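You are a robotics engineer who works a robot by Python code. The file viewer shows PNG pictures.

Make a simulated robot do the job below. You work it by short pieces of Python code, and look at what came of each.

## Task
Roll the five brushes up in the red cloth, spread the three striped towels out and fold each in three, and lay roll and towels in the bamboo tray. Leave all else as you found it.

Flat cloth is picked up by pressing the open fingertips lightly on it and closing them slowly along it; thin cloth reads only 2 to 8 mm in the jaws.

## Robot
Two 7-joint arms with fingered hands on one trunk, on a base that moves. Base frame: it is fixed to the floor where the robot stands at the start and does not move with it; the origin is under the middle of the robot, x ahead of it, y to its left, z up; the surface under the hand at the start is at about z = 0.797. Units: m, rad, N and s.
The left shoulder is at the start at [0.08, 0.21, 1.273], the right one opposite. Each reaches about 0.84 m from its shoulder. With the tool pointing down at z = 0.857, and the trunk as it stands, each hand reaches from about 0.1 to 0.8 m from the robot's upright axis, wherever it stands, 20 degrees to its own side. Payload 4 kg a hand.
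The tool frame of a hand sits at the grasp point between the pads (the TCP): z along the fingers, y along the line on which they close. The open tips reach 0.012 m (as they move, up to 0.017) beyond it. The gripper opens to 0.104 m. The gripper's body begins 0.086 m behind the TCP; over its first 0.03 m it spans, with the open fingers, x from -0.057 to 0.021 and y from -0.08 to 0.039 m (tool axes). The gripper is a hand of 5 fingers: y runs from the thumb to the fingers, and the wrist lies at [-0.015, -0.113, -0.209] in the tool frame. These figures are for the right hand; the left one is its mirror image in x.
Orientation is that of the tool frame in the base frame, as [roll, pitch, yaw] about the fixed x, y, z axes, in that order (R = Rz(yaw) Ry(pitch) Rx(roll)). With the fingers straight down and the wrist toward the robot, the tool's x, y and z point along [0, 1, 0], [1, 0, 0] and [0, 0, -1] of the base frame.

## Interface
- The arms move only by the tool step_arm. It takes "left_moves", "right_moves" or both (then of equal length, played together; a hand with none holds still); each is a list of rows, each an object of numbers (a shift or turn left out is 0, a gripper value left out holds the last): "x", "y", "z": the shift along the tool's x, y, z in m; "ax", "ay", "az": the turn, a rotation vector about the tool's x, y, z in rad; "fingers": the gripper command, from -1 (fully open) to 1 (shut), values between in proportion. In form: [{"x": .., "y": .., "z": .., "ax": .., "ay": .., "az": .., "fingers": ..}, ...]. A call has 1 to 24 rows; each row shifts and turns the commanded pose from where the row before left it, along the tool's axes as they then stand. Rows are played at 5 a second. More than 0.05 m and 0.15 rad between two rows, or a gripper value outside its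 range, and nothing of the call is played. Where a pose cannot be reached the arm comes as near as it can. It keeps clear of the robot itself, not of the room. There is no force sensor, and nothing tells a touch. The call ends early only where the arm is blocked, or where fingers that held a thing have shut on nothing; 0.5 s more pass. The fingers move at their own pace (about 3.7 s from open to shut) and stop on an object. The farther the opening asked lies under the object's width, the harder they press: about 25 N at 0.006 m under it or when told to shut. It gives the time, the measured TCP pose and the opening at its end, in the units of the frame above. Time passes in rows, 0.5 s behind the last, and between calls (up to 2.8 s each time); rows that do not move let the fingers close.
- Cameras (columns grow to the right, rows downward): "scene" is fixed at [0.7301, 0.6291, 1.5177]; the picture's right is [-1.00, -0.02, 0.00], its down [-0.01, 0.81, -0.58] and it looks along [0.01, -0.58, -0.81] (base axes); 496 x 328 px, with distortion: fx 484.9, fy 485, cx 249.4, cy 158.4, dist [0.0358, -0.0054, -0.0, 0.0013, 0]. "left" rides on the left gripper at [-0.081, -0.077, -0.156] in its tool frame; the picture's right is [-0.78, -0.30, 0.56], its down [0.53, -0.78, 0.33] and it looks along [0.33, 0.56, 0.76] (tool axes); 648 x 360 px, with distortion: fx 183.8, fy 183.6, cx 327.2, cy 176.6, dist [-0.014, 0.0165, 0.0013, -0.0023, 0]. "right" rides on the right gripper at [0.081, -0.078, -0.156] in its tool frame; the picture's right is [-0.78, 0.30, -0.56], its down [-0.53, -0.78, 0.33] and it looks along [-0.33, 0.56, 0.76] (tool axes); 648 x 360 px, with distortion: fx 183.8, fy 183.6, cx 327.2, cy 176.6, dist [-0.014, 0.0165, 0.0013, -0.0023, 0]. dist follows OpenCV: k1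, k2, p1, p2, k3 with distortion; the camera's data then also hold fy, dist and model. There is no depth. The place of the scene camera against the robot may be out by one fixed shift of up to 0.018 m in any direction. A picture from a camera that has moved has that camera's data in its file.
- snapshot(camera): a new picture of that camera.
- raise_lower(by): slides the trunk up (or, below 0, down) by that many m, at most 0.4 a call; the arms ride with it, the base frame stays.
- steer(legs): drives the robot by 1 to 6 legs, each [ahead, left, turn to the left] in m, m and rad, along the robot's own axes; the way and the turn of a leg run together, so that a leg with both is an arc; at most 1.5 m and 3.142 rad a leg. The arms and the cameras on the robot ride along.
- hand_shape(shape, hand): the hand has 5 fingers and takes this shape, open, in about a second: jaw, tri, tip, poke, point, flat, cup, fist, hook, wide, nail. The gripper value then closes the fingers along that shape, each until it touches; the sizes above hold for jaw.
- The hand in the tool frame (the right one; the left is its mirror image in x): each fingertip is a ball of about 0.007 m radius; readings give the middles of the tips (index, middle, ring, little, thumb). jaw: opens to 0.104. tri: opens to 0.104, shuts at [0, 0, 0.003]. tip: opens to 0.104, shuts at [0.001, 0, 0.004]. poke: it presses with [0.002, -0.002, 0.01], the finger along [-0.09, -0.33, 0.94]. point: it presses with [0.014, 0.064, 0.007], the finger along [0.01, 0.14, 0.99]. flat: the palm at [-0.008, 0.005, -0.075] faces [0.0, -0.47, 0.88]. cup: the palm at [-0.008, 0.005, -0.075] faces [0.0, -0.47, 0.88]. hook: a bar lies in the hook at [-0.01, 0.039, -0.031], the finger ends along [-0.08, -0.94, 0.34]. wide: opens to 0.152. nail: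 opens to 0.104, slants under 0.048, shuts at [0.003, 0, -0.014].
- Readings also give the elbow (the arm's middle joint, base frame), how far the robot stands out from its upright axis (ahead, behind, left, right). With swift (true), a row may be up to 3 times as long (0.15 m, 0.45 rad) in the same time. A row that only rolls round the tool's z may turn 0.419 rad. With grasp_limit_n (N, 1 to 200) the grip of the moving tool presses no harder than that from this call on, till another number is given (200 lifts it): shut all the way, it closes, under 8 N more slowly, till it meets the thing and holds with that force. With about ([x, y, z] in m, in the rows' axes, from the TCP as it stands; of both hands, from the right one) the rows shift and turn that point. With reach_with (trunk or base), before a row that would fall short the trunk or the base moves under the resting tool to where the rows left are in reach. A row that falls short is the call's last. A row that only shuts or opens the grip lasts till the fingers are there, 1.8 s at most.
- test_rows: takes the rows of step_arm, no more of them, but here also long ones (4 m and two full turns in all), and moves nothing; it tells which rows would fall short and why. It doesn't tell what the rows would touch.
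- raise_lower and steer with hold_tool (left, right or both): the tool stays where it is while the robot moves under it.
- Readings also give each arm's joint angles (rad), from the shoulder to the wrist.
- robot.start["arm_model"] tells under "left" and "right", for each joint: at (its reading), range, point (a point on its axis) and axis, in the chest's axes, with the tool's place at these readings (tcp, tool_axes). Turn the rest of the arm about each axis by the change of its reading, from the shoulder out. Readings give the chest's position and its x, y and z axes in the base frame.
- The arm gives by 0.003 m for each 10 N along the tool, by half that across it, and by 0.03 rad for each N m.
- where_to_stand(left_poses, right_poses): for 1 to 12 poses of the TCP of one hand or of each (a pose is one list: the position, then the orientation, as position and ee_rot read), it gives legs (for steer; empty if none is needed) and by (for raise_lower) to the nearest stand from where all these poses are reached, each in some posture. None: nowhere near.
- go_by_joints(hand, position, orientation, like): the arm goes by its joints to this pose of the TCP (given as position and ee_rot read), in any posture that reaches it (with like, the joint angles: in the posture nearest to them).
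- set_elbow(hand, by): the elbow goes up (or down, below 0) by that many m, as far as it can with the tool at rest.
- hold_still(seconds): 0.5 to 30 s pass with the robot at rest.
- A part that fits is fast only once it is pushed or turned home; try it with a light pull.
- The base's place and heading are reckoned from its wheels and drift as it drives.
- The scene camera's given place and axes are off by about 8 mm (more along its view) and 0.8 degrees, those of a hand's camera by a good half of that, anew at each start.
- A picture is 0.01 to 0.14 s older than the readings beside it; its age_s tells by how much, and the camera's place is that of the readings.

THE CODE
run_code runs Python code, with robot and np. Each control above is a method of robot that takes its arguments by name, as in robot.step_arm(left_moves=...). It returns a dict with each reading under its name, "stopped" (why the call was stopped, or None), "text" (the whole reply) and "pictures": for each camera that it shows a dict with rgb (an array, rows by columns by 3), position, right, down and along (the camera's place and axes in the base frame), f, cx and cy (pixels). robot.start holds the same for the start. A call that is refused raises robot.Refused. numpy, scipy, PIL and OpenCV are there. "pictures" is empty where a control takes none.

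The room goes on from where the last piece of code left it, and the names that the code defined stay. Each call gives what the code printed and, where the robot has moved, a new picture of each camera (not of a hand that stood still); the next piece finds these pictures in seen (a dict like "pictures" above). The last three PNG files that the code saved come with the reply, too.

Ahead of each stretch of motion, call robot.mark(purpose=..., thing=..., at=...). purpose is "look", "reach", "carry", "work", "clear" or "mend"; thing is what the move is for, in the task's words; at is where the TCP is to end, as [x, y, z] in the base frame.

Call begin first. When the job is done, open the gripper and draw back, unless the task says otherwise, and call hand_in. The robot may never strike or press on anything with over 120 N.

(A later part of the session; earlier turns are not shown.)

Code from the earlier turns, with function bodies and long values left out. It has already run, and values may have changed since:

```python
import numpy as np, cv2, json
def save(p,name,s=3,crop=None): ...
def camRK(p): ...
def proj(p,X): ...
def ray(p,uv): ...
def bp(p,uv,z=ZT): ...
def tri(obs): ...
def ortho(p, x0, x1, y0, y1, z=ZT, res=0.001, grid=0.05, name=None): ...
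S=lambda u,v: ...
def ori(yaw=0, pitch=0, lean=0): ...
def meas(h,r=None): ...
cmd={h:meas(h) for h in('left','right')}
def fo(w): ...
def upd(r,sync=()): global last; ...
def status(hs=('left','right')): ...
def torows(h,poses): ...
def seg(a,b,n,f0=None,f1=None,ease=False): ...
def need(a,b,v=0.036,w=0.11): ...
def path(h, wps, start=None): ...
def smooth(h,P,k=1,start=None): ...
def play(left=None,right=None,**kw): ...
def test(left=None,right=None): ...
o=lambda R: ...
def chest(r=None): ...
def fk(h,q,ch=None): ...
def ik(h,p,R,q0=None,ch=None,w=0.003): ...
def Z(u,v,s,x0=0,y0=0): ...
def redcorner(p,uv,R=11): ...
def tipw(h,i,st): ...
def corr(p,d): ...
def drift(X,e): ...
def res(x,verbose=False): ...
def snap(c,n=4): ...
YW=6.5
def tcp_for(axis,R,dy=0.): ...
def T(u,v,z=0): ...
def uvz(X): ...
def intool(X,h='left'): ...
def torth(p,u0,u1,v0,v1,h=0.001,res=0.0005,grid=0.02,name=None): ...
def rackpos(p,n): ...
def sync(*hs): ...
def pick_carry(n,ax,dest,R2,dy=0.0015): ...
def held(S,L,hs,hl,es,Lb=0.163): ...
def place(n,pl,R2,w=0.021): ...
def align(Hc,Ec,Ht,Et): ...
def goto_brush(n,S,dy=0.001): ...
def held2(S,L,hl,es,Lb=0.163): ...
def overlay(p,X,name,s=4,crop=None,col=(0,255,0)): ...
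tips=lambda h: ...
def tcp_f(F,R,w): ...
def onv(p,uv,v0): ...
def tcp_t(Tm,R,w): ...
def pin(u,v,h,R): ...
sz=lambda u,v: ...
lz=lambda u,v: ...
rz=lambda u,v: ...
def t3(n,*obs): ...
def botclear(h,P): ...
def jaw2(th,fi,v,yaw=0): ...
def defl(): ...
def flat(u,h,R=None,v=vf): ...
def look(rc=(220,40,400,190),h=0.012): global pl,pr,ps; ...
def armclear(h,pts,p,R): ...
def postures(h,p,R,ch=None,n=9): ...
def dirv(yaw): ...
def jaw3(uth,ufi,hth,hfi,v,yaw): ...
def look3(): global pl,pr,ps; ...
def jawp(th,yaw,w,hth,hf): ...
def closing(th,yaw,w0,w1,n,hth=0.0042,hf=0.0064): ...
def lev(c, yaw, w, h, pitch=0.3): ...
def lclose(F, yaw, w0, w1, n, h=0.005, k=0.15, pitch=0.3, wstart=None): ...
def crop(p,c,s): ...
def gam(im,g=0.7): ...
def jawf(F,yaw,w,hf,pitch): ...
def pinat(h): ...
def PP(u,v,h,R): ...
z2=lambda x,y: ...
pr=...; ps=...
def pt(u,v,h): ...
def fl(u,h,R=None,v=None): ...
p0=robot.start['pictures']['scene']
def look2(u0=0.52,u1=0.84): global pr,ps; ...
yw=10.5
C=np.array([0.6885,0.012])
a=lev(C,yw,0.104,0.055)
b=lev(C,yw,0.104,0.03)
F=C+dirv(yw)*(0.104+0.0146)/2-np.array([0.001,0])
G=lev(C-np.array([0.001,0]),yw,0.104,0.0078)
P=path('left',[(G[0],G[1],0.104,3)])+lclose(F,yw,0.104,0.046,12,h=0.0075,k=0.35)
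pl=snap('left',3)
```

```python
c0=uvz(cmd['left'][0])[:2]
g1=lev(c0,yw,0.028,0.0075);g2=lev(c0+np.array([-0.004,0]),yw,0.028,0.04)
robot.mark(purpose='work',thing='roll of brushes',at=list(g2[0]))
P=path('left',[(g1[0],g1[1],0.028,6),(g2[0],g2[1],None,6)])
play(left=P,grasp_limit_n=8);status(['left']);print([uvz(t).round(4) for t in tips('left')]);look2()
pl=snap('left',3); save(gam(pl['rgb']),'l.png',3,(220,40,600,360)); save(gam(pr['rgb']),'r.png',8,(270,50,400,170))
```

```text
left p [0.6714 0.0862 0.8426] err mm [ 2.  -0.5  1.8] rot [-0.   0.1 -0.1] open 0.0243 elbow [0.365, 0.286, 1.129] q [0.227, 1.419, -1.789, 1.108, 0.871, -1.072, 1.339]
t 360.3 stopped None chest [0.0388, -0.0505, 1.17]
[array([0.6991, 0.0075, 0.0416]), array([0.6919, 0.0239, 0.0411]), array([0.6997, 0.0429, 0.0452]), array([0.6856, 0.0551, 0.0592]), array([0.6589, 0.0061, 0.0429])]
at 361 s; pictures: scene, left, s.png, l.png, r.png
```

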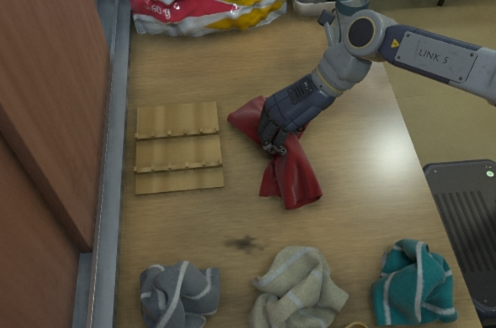

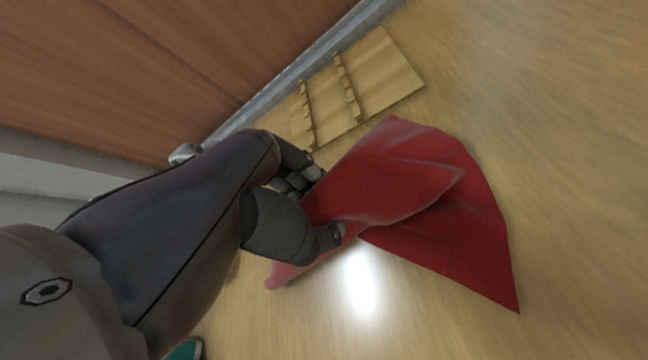

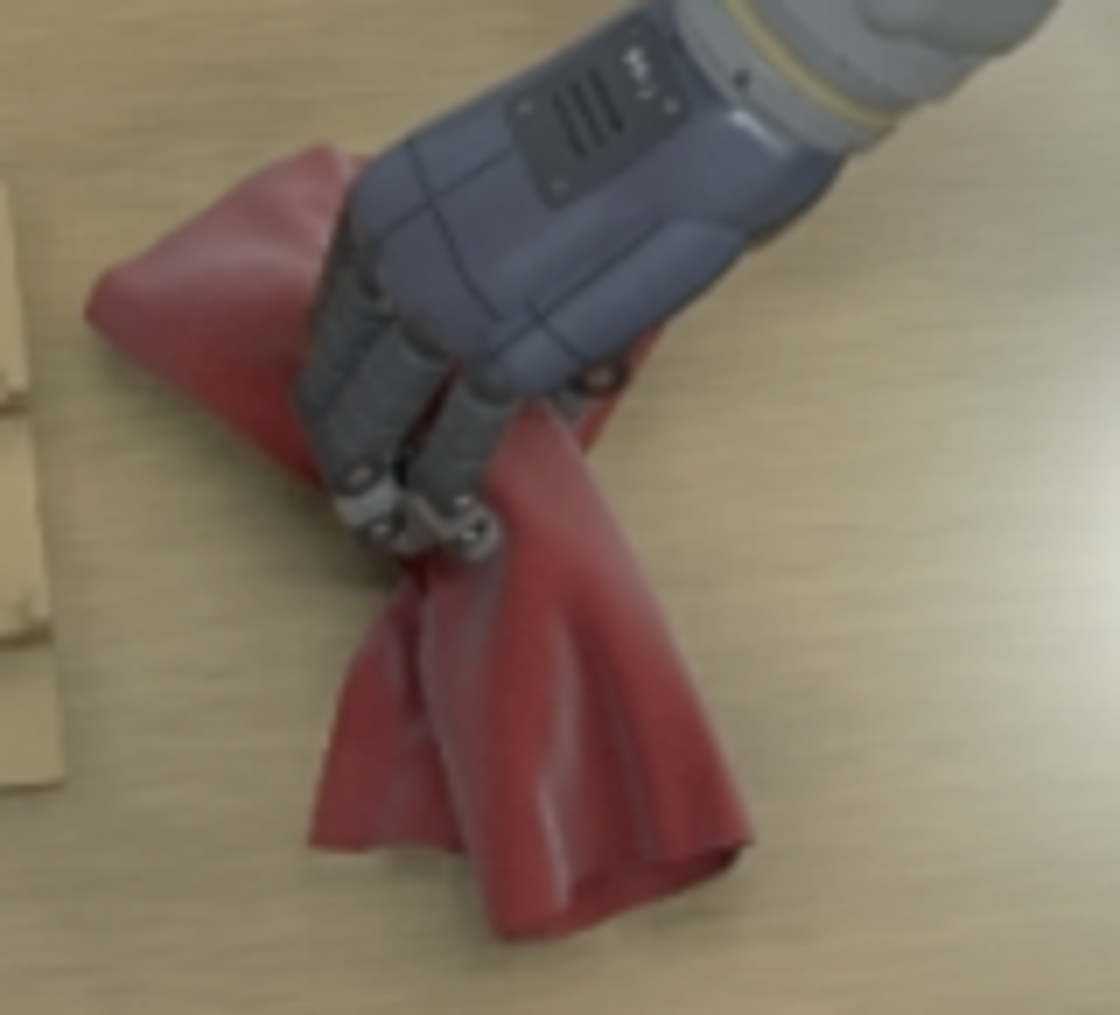

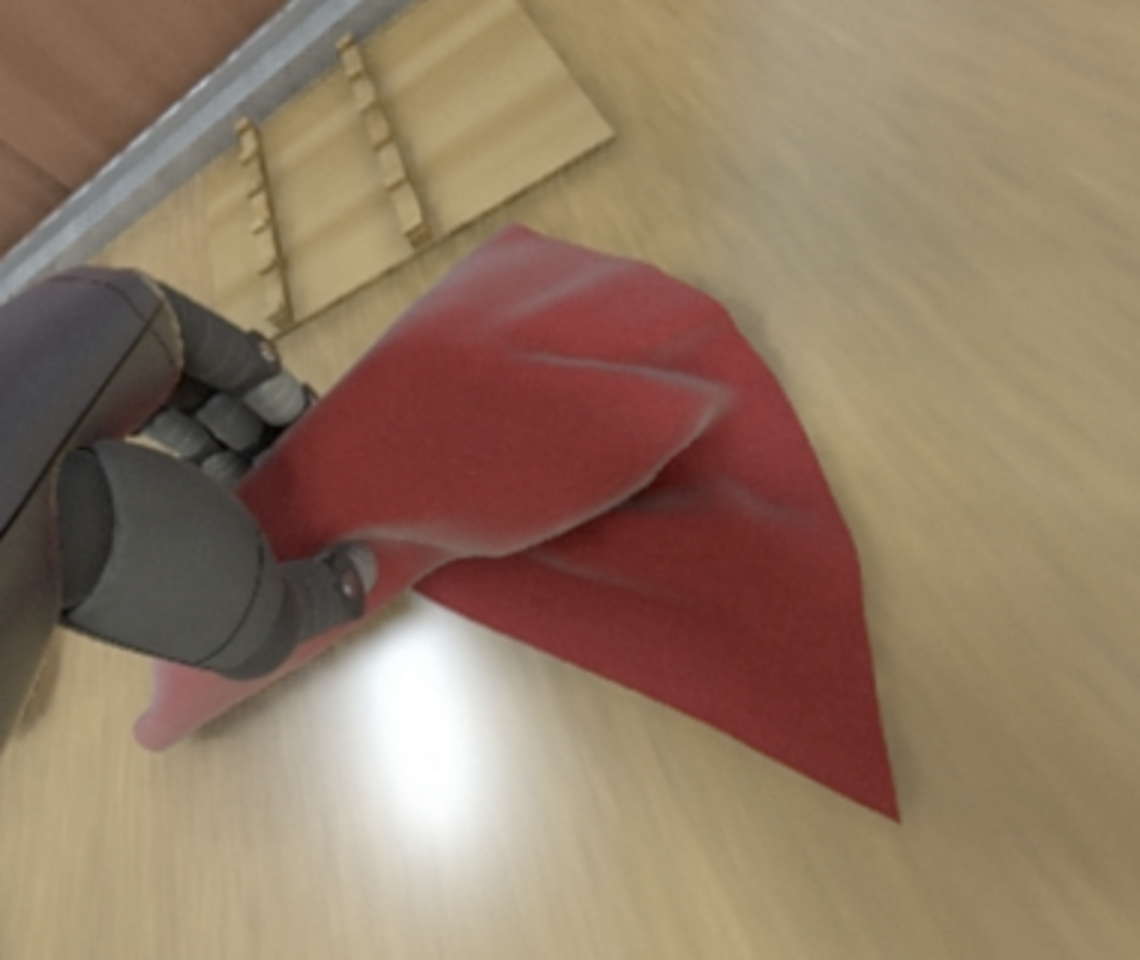

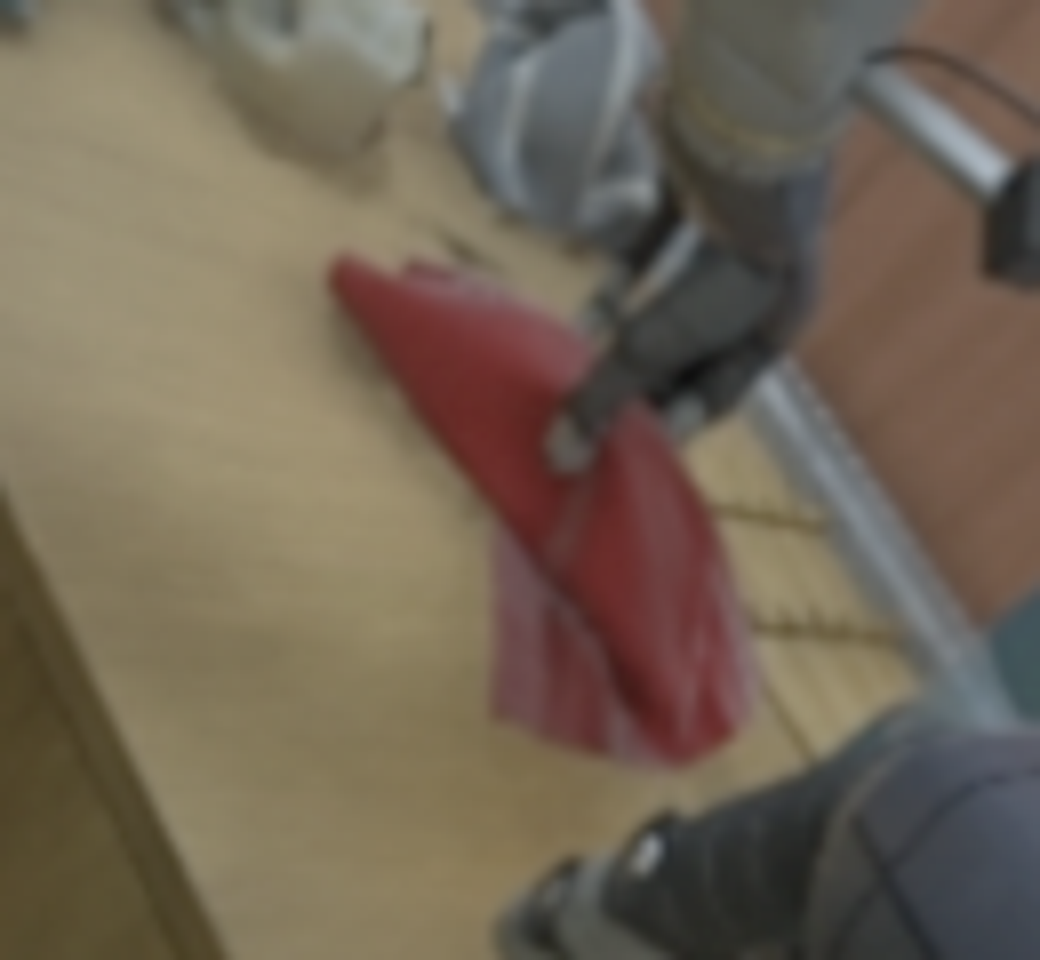

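View o.png

```text
The path o.png is not an absolute path, it should start with `/`. Maybe you meant /o.png?
```

```python
import os;print(os.getcwd())
pl=snap('left',4)
torth(pl,0.54,0.82,-0.16,0.18,0.005,0.0004,0.02,'l.png')
torth(pr,0.54,0.82,-0.16,0.18,0.005,0.0004,0.02,'r.png')
torth(ps,0.54,0.82,-0.16,0.18,0.005,0.0004,0.02,'o.png')
print(uvz(np.array(pl['position'])),uvz(np.array(pr['position'])),uvz(np.array(ps['position'])))
```

```text
/workdir/runs/start0
[ 0.6199 -0.0748  0.1854] [ 0.1916 -0.3004  0.2675] [0.7986 0.5304 0.7219]
at 361 s; pictures: l.png, r.png, o.png
```

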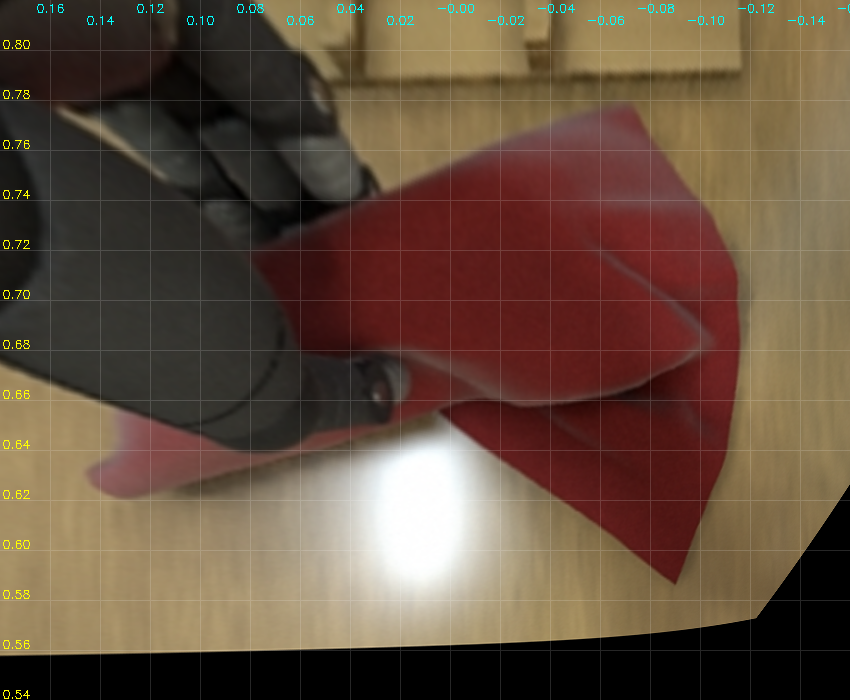

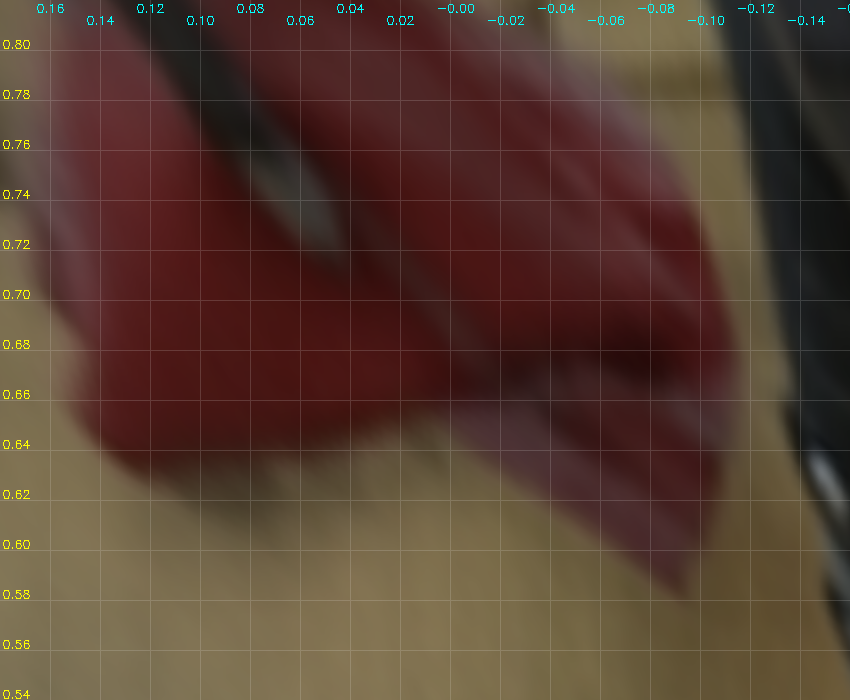

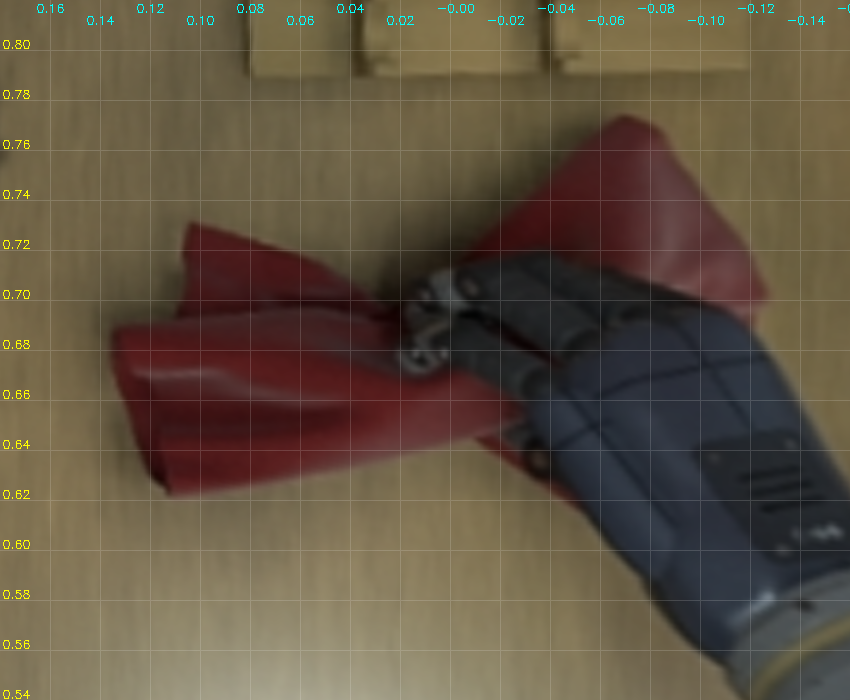

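```python
torth(p0,0.76,1.0,-0.16,0.14,0.02,0.0003,0.02,'r.png')
save(gam(pl['rgb']),'l.png',3,(220,40,600,360))
save(gam(ps['rgb']),'s.png',9,(215,85,340,220))
```

```text
at 361 s; pictures: r.png, l.png, s.png
```

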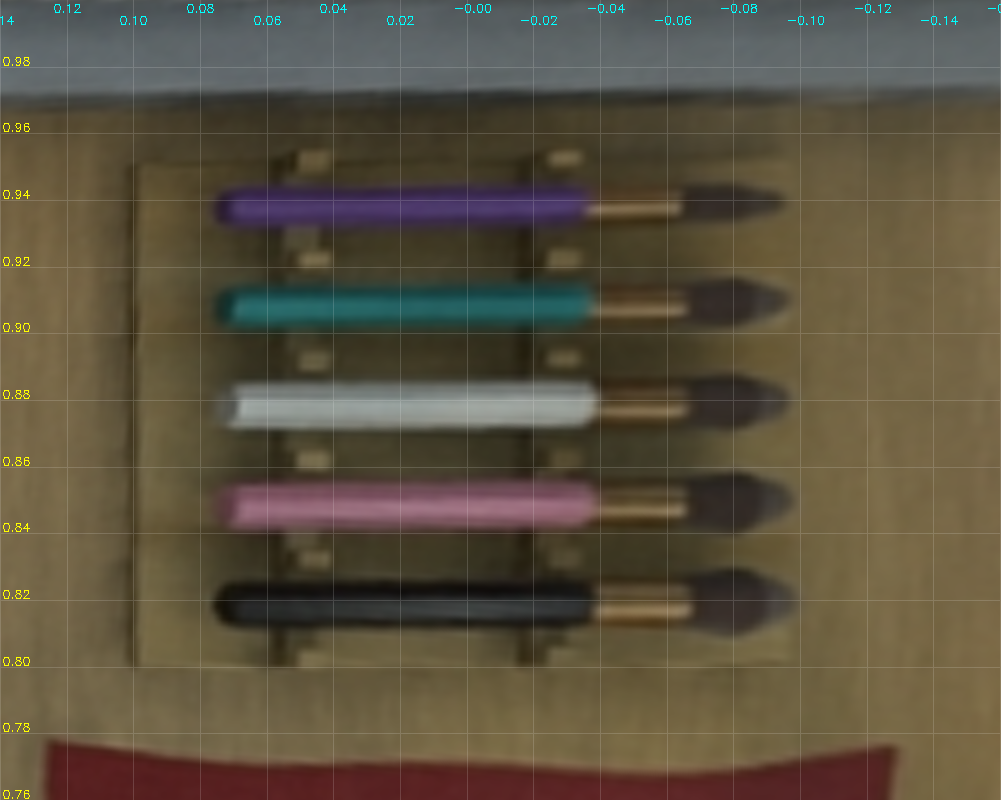

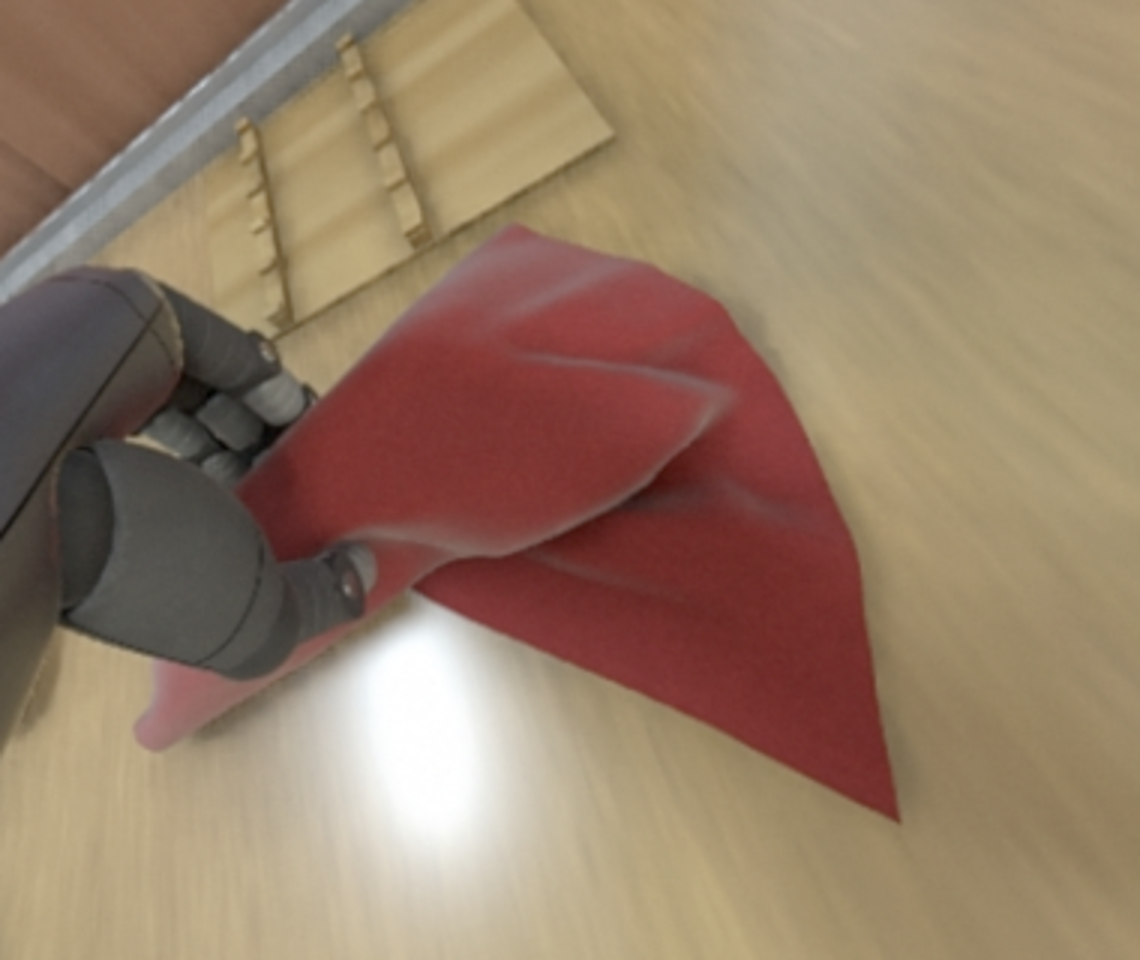

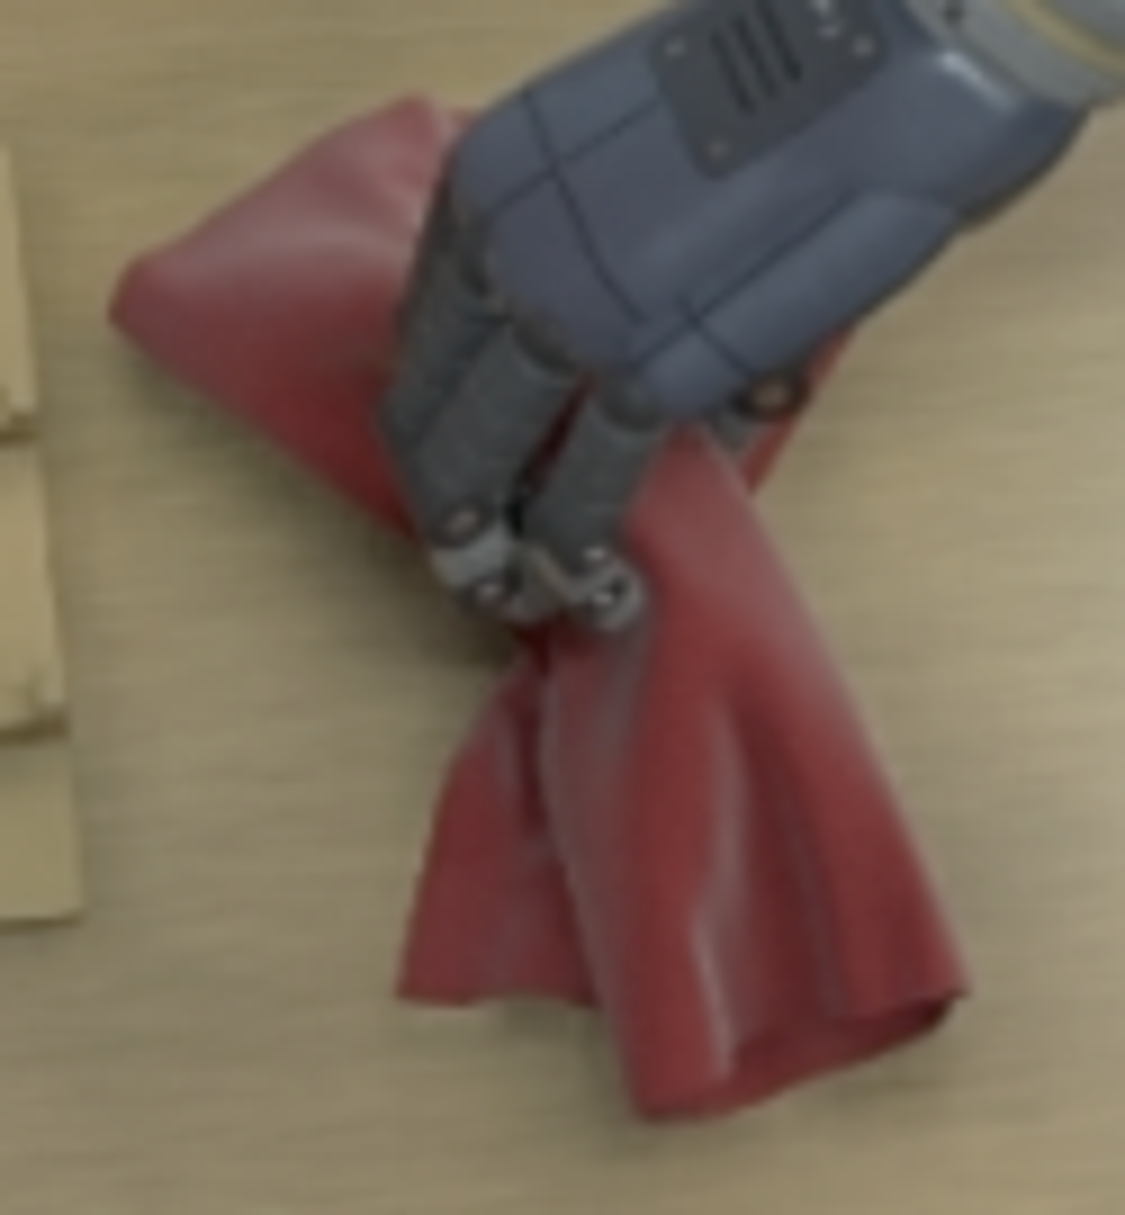

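```python
c1=c0+np.array([-0.004,0])
a=lev(c1,yw,0.028,0.027);b=lev(c1,yw,0.075,0.027);c=lev(c1+np.array([0,-0.005]),yw+3,0.104,0.07);d=lev((0.70,-0.045),yw+14,0.104,0.09)
robot.mark(purpose='mend',thing='roll of brushes',at=list(d[0]))
P=path('left',[(a[0],a[1],None,2),(b[0],b[1],0.075,6),(c[0],c[1],0.104,4),(d[0],d[1],None,3)])
print(botclear('left',P));test(left=P)
play(left=P);status(['left']);look2()
pl=snap('left',4);torth(pl,0.54,0.82,-0.16,0.18,0.012,0.0004,0.02,'l.png')
```

```text
0.089
every row is in reach
left fingertips at the last pose, as now bent (base frame): [[0.724, 0.04, 0.889], [0.712, 0.053, 0.889], [0.712, 0.073, 0.893], [0.694, 0.08, 0.906], [0.687, 0.025, 0.89]]
left p [0.7025 0.0337 0.8925] err mm [ 1.9 -0.8  1.7] rot [-0.1  0.1  0.3] open 0.1029 elbow [0.389, 0.203, 1.149] q [-0.063, 1.492, -1.709, 0.794, 0.955, -1.272, 1.431]
t 365.0 stopped None chest [0.039, -0.051, 1.1698]
at 367 s; pictures: scene, left, o.png, s.png, l.png
```

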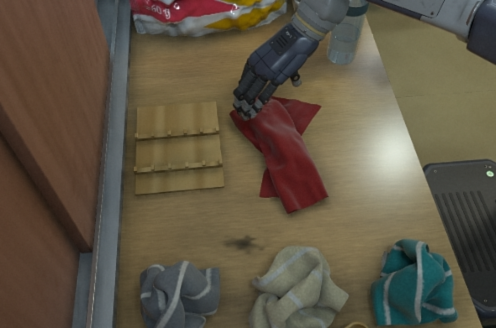

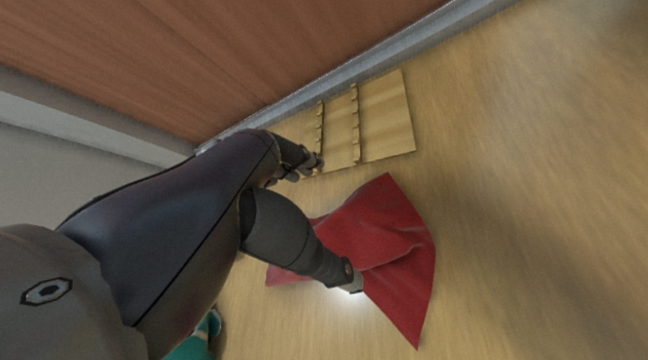

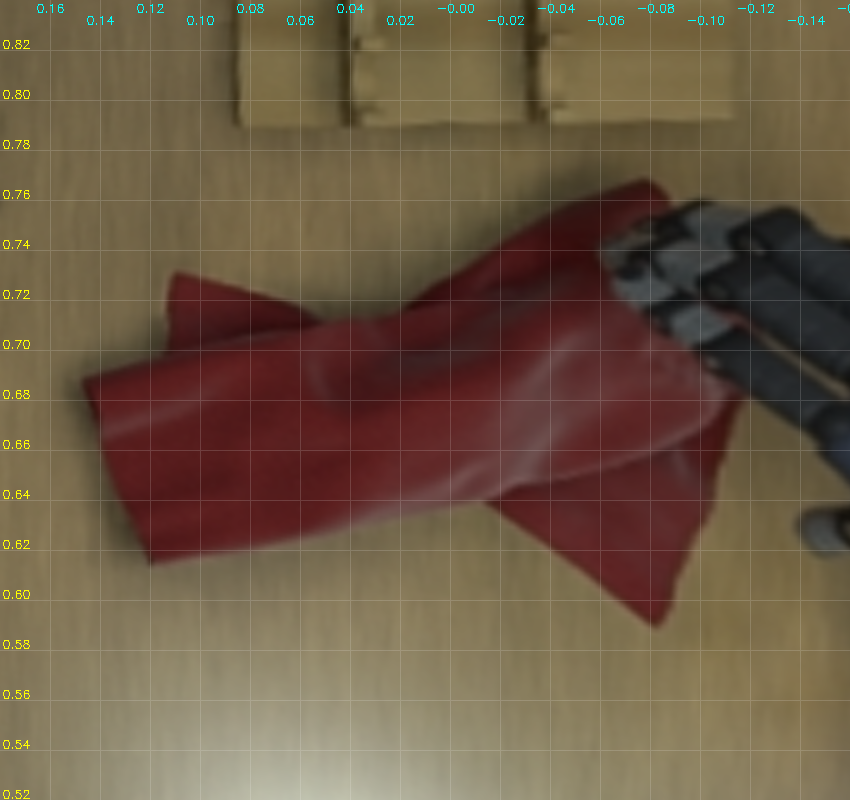

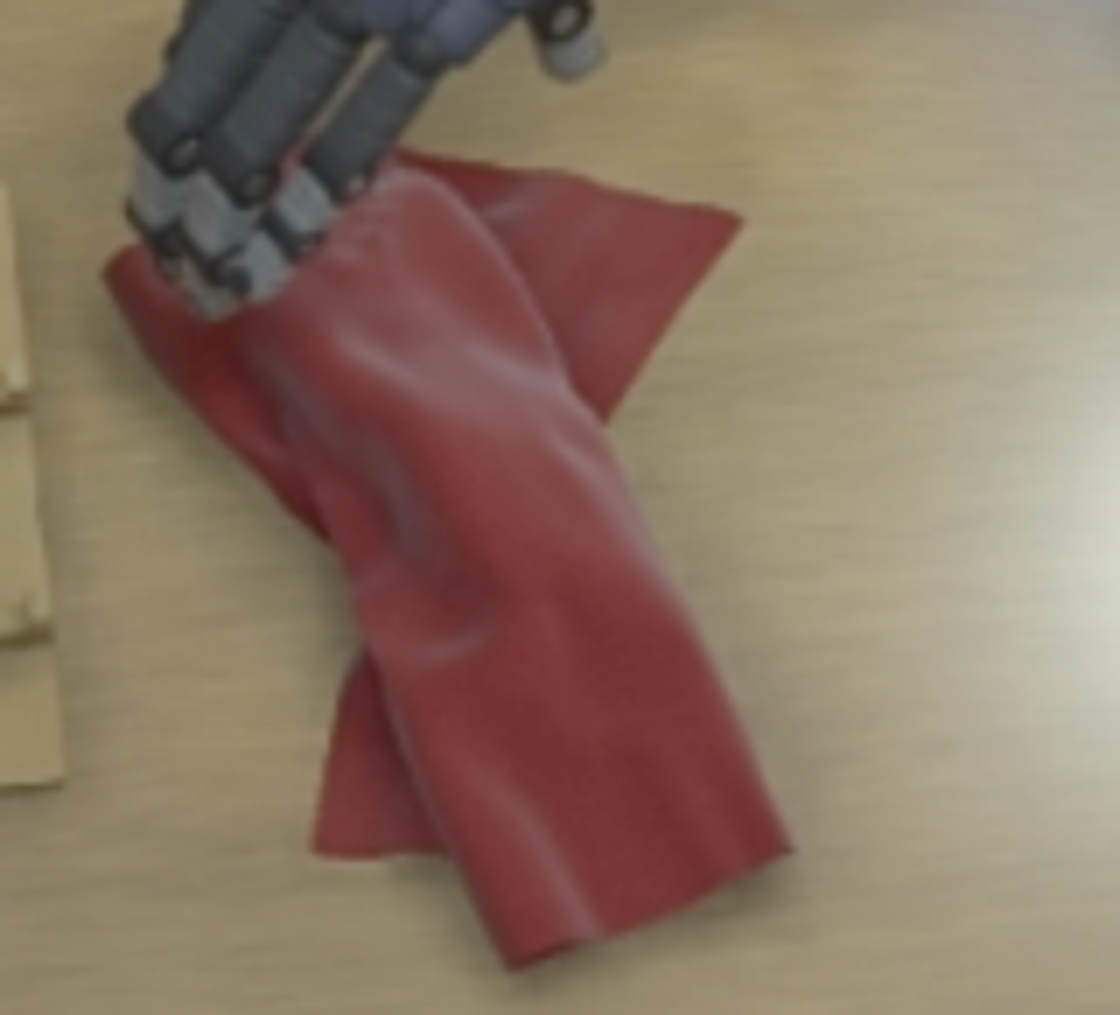

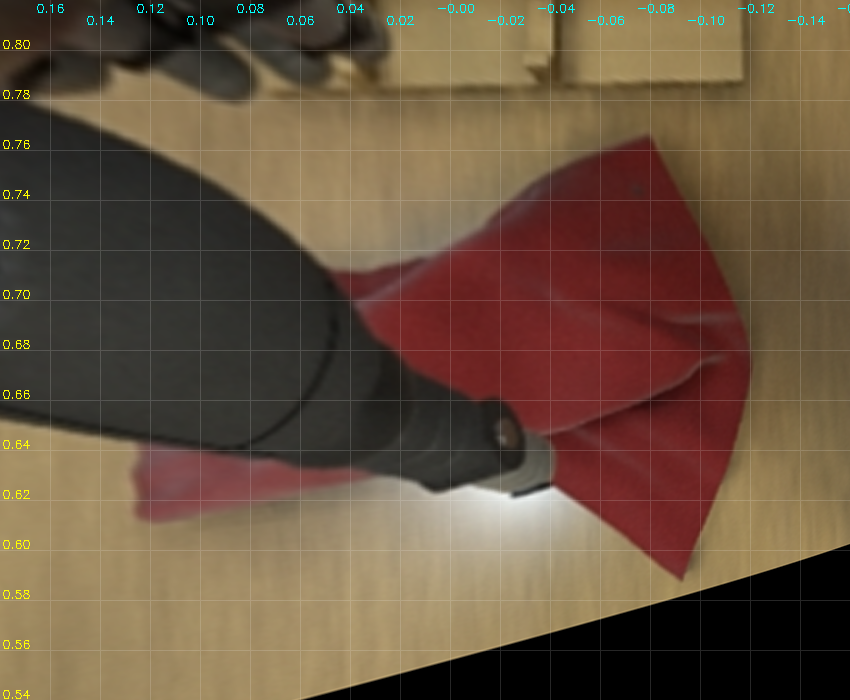

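```python
A=jawf((0.766,-0.034),25,0.104,0.05,-6);B=jawf((0.765,-0.034),25,0.104,0.0085,-7)
C1=jawf((0.735,-0.036),18,0.104,0.0085,-7);C2=jawf((0.695,-0.028),8,0.104,0.0085,-7)
robot.mark(purpose='mend',thing='roll of brushes',at=list(C2[0]))
P=path('left',[A[:2]+(None,3),B[:2]+(None,4),C1[:2]+(None,6),C2[:2]+(None,8)])
print(botclear('left',P));r=test(left=P)
if r['text'].startswith('every'):
    play(left=P);status(['left']);print([uvz(t).round(4) for t in tips('left')]);look2()
    pl=snap('left',4);torth(pl,0.54,0.82,-0.16,0.18,0.012,0.0004,0.02,'l.png')
```

```text
0.076
every row is in reach
left fingertips at the last pose, as now bent (base frame): [[0.695, 0.044, 0.808], [0.693, 0.061, 0.807], [0.689, 0.078, 0.811], [0.685, 0.093, 0.83], [0.582, 0.022, 0.823]]
left p [0.6388 0.0363 0.8177] err mm [ 1.1 -0.1  1.1] rot [-0.3 -0.1 -0.2] open 0.1029 elbow [0.372, 0.261, 1.115] q [0.14, 1.374, -1.759, 1.08, 0.955, -1.115, 1.3]
t 371.6 stopped None chest [0.0388, -0.0506, 1.1698]
[array([ 0.6955, -0.0334,  0.0108]), array([ 0.6947, -0.0168,  0.0095]), array([0.6928, 0.0001, 0.0142]), array([0.6903, 0.0153, 0.0325]), array([ 0.5804, -0.0446,  0.026 ])]
at 372 s; pictures: scene, left, o.png, s.png, l.png
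```

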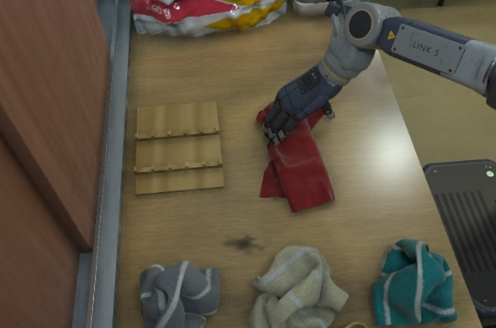

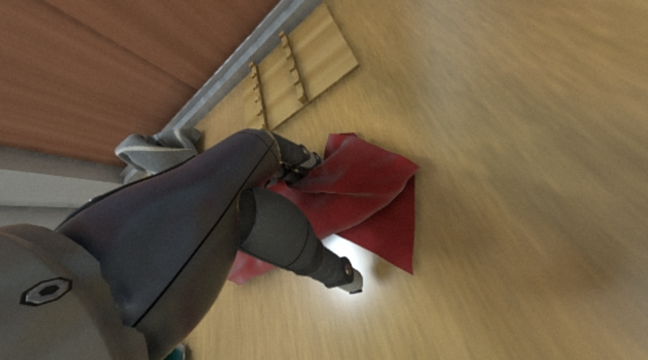

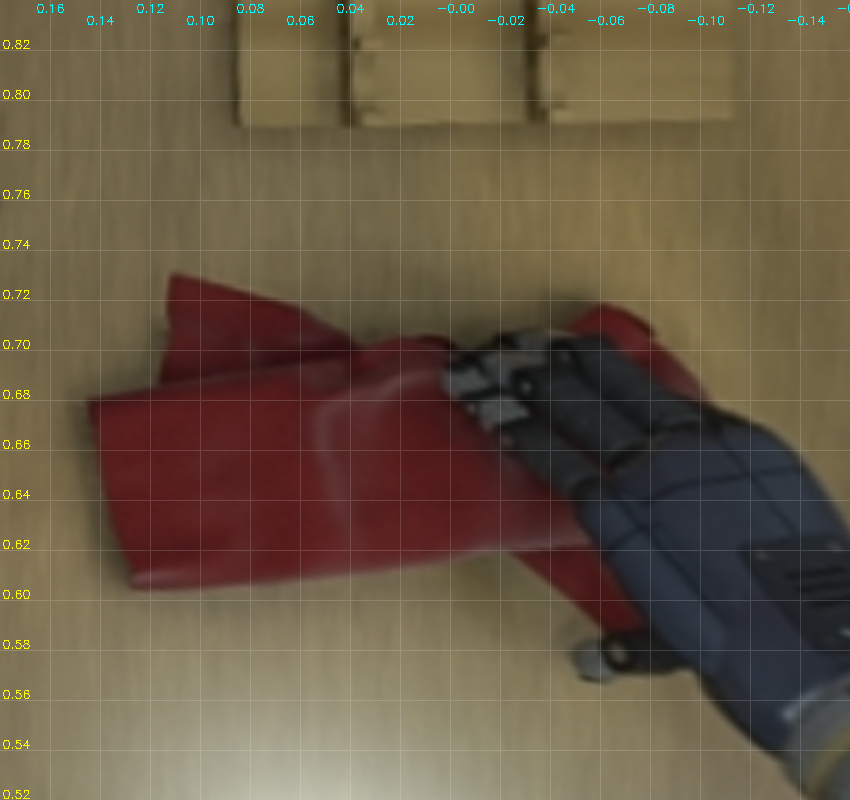

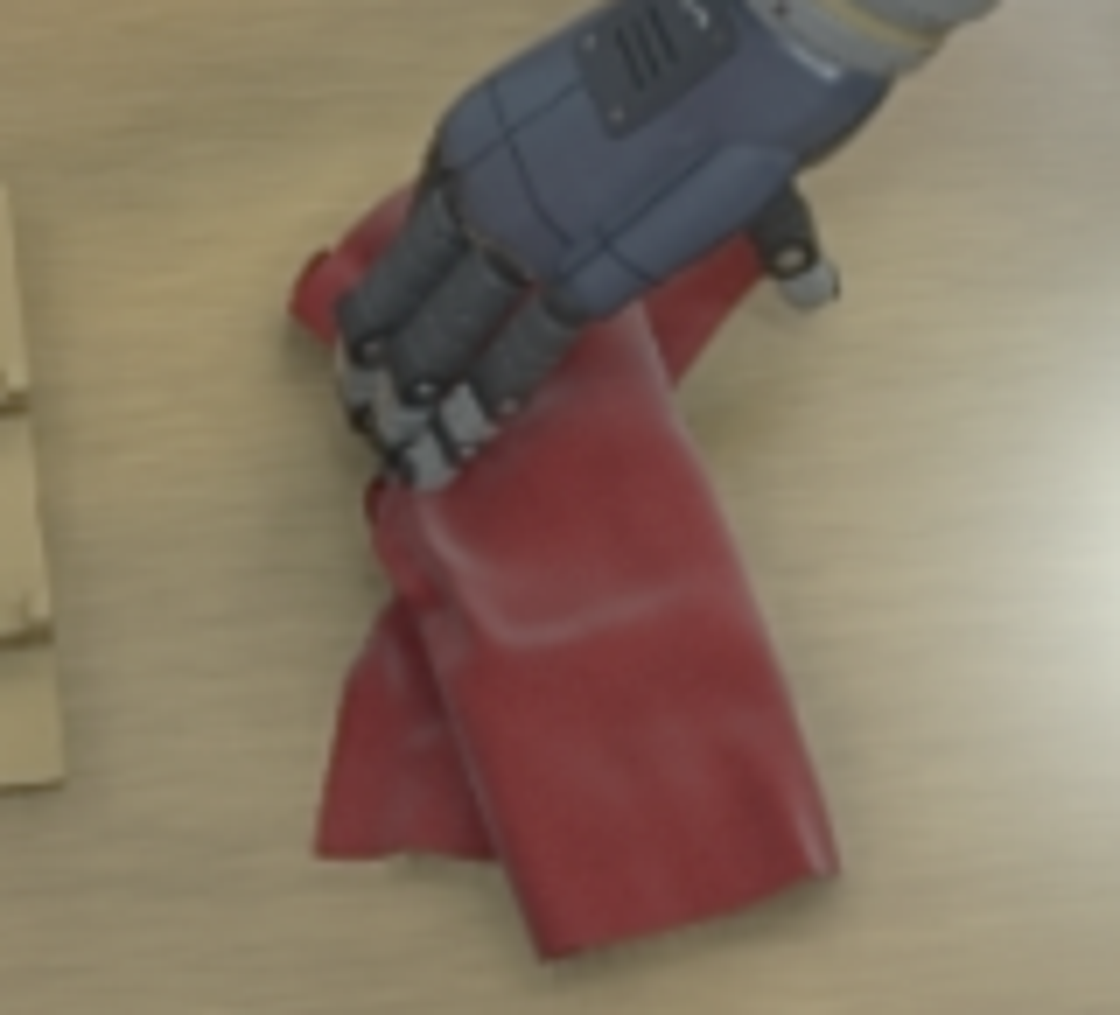

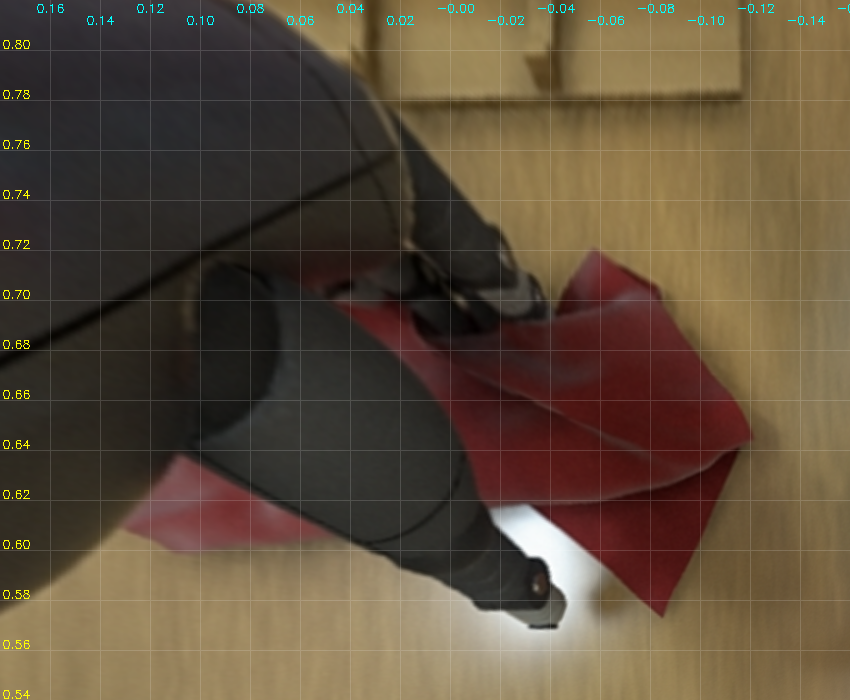

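```python
C3=jawf((0.62,-0.012),4,0.104,0.0085,-7)
robot.mark(purpose='mend',thing='roll of brushes',at=list(C3[0]))
P=path('left',[C3[:2]+(None,13)])
print(botclear('left',P));r=test(left=P)
if r['text'].startswith('every'):
    play(left=P);status(['left']);look2(0.46,0.78)
    pl=snap('left',4);torth(pl,0.48,0.76,-0.16,0.18,0.012,0.0004,0.02,'l.png')
```

```text
0.07
every row is in reach
left fingertips at the last pose, as now bent (base frame): [[0.618, 0.052, 0.808], [0.617, 0.069, 0.807], [0.614, 0.086, 0.811], [0.612, 0.101, 0.83], [0.504, 0.037, 0.823]]
left p [0.5617 0.048  0.8179] err mm [1.2 0.3 1.3] rot [-0.1  0.2  0.2] open 0.1029 elbow [0.35, 0.311, 1.116] q [0.325, 1.372, -1.822, 1.466, 0.85, -1.183, 1.429]
t 375.0 stopped None chest [0.0387, -0.0506, 1.1701]
at 375 s; pictures: scene, left, o.png, s.png, l.png
```

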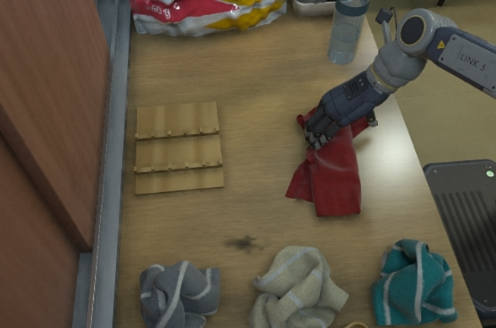

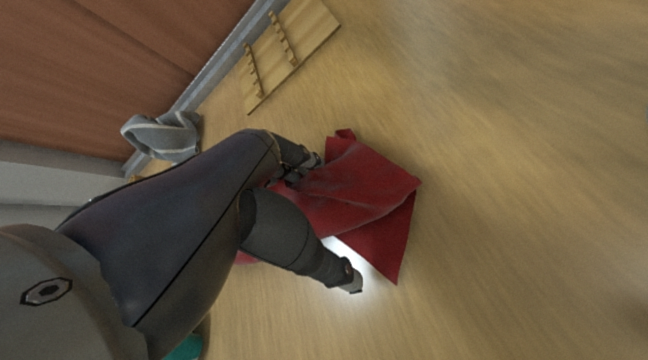

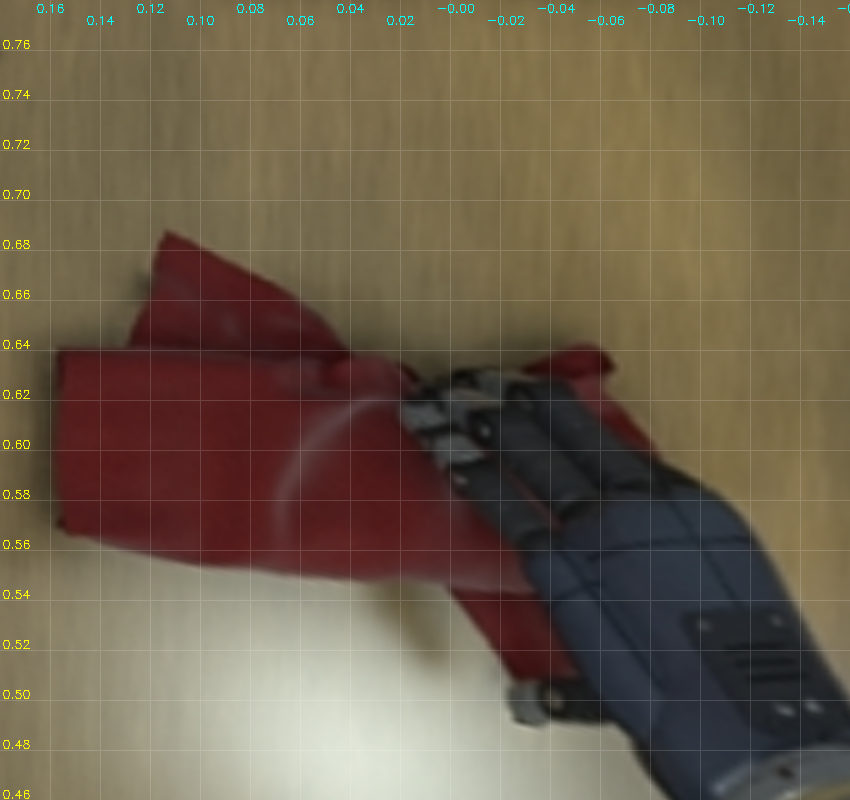

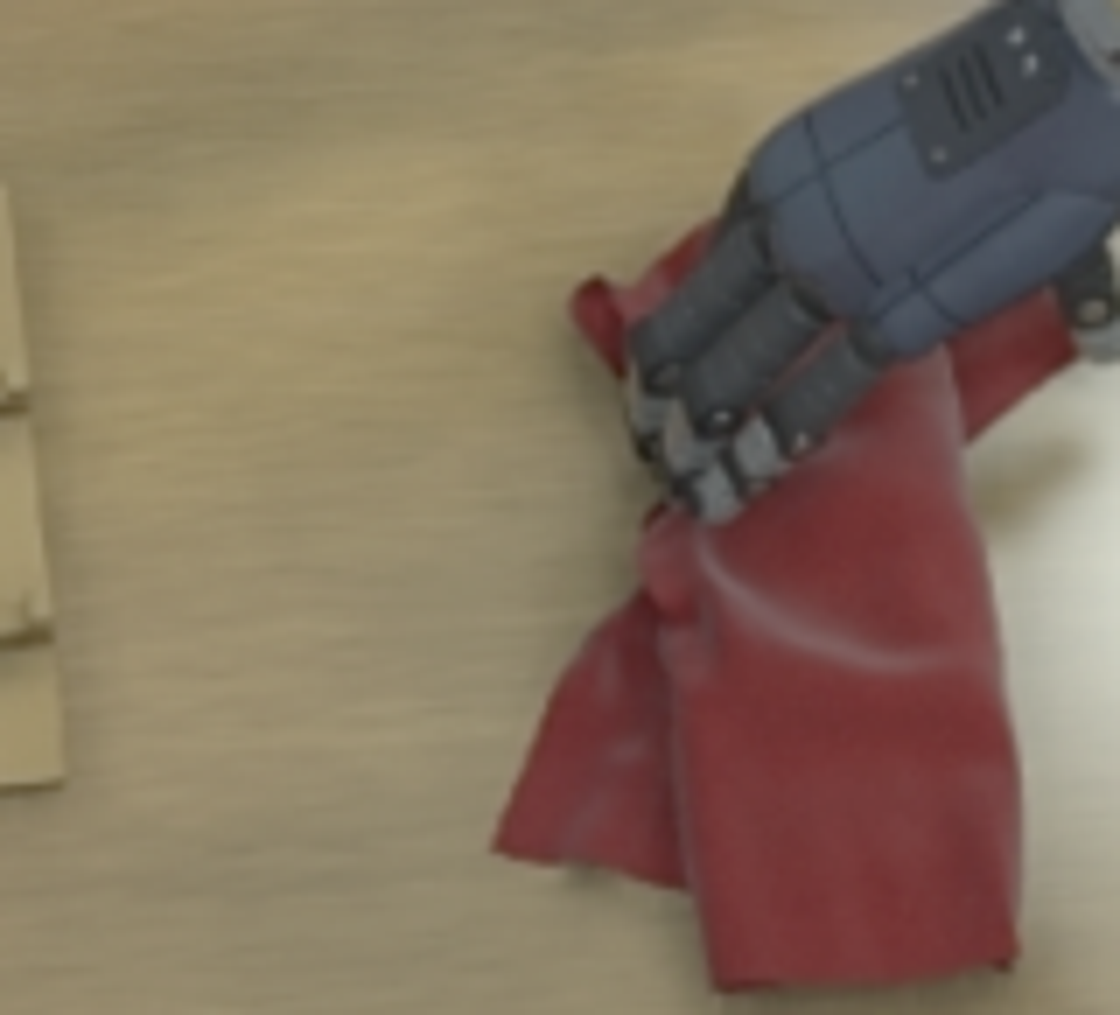

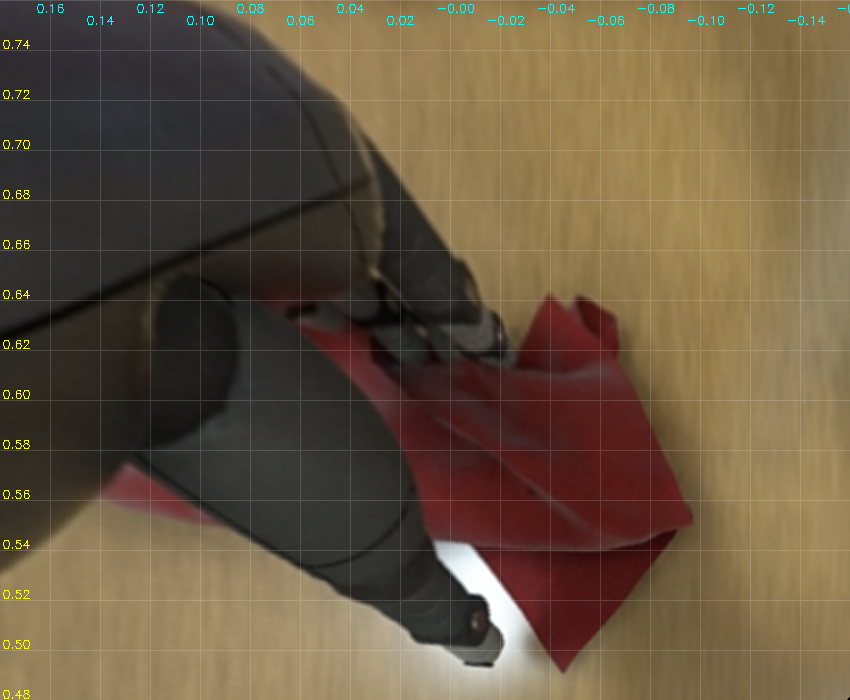

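```python
vf=-0.012;Rs=ori(YW-1,28)
A=jawf((0.632,-0.012),4,0.104,0.022,-5);B=jawf((0.635,-0.012),2,0.104,0.065,4);Cc=(T(0.505,-0.012,0.075),ori(YW-1,20))
robot.mark(purpose='work',thing='red cloth with the five brushes',at=list(Cc[0]))
P=path('left',[A[:2]+(None,2),B[:2]+(None,2),Cc+(None,4)])
print(botclear('left',P),botclear('left',[fl(0.56,0.02),fl(0.64,0.02),fl(0.70,0.02)]));r=test(left=P)
if r['text'].startswith('every'):
    play(left=P);upd(robot.hand_shape(shape='flat',hand='left'));status(['left']);look2(0.46,0.78)
    pl=snap('left',4);save(gam(pl['rgb']),'l.png',3,(220,0,600,320))
```

```text
0.078 0.097
every row is in reach
left fingertips at the last pose, as now bent (base frame): [[0.559, 0.044, 0.89], [0.56, 0.062, 0.89], [0.558, 0.078, 0.894], [0.547, 0.092, 0.911], [0.45, 0.04, 0.851]]
left p [0.5044 0.0455 0.8728] err mm [1.3 0.3 0.8] rot [ 0.1 -0.2  0.1] open 0.0 elbow [0.338, 0.331, 1.121] q [0.408, 1.374, -2.026, 1.972, 0.192, -1.456, 1.89]
t 378.1 stopped None chest [0.0383, -0.0505, 1.1709]
at 378 s; pictures: scene, left, o.png, s.png, l.png
```

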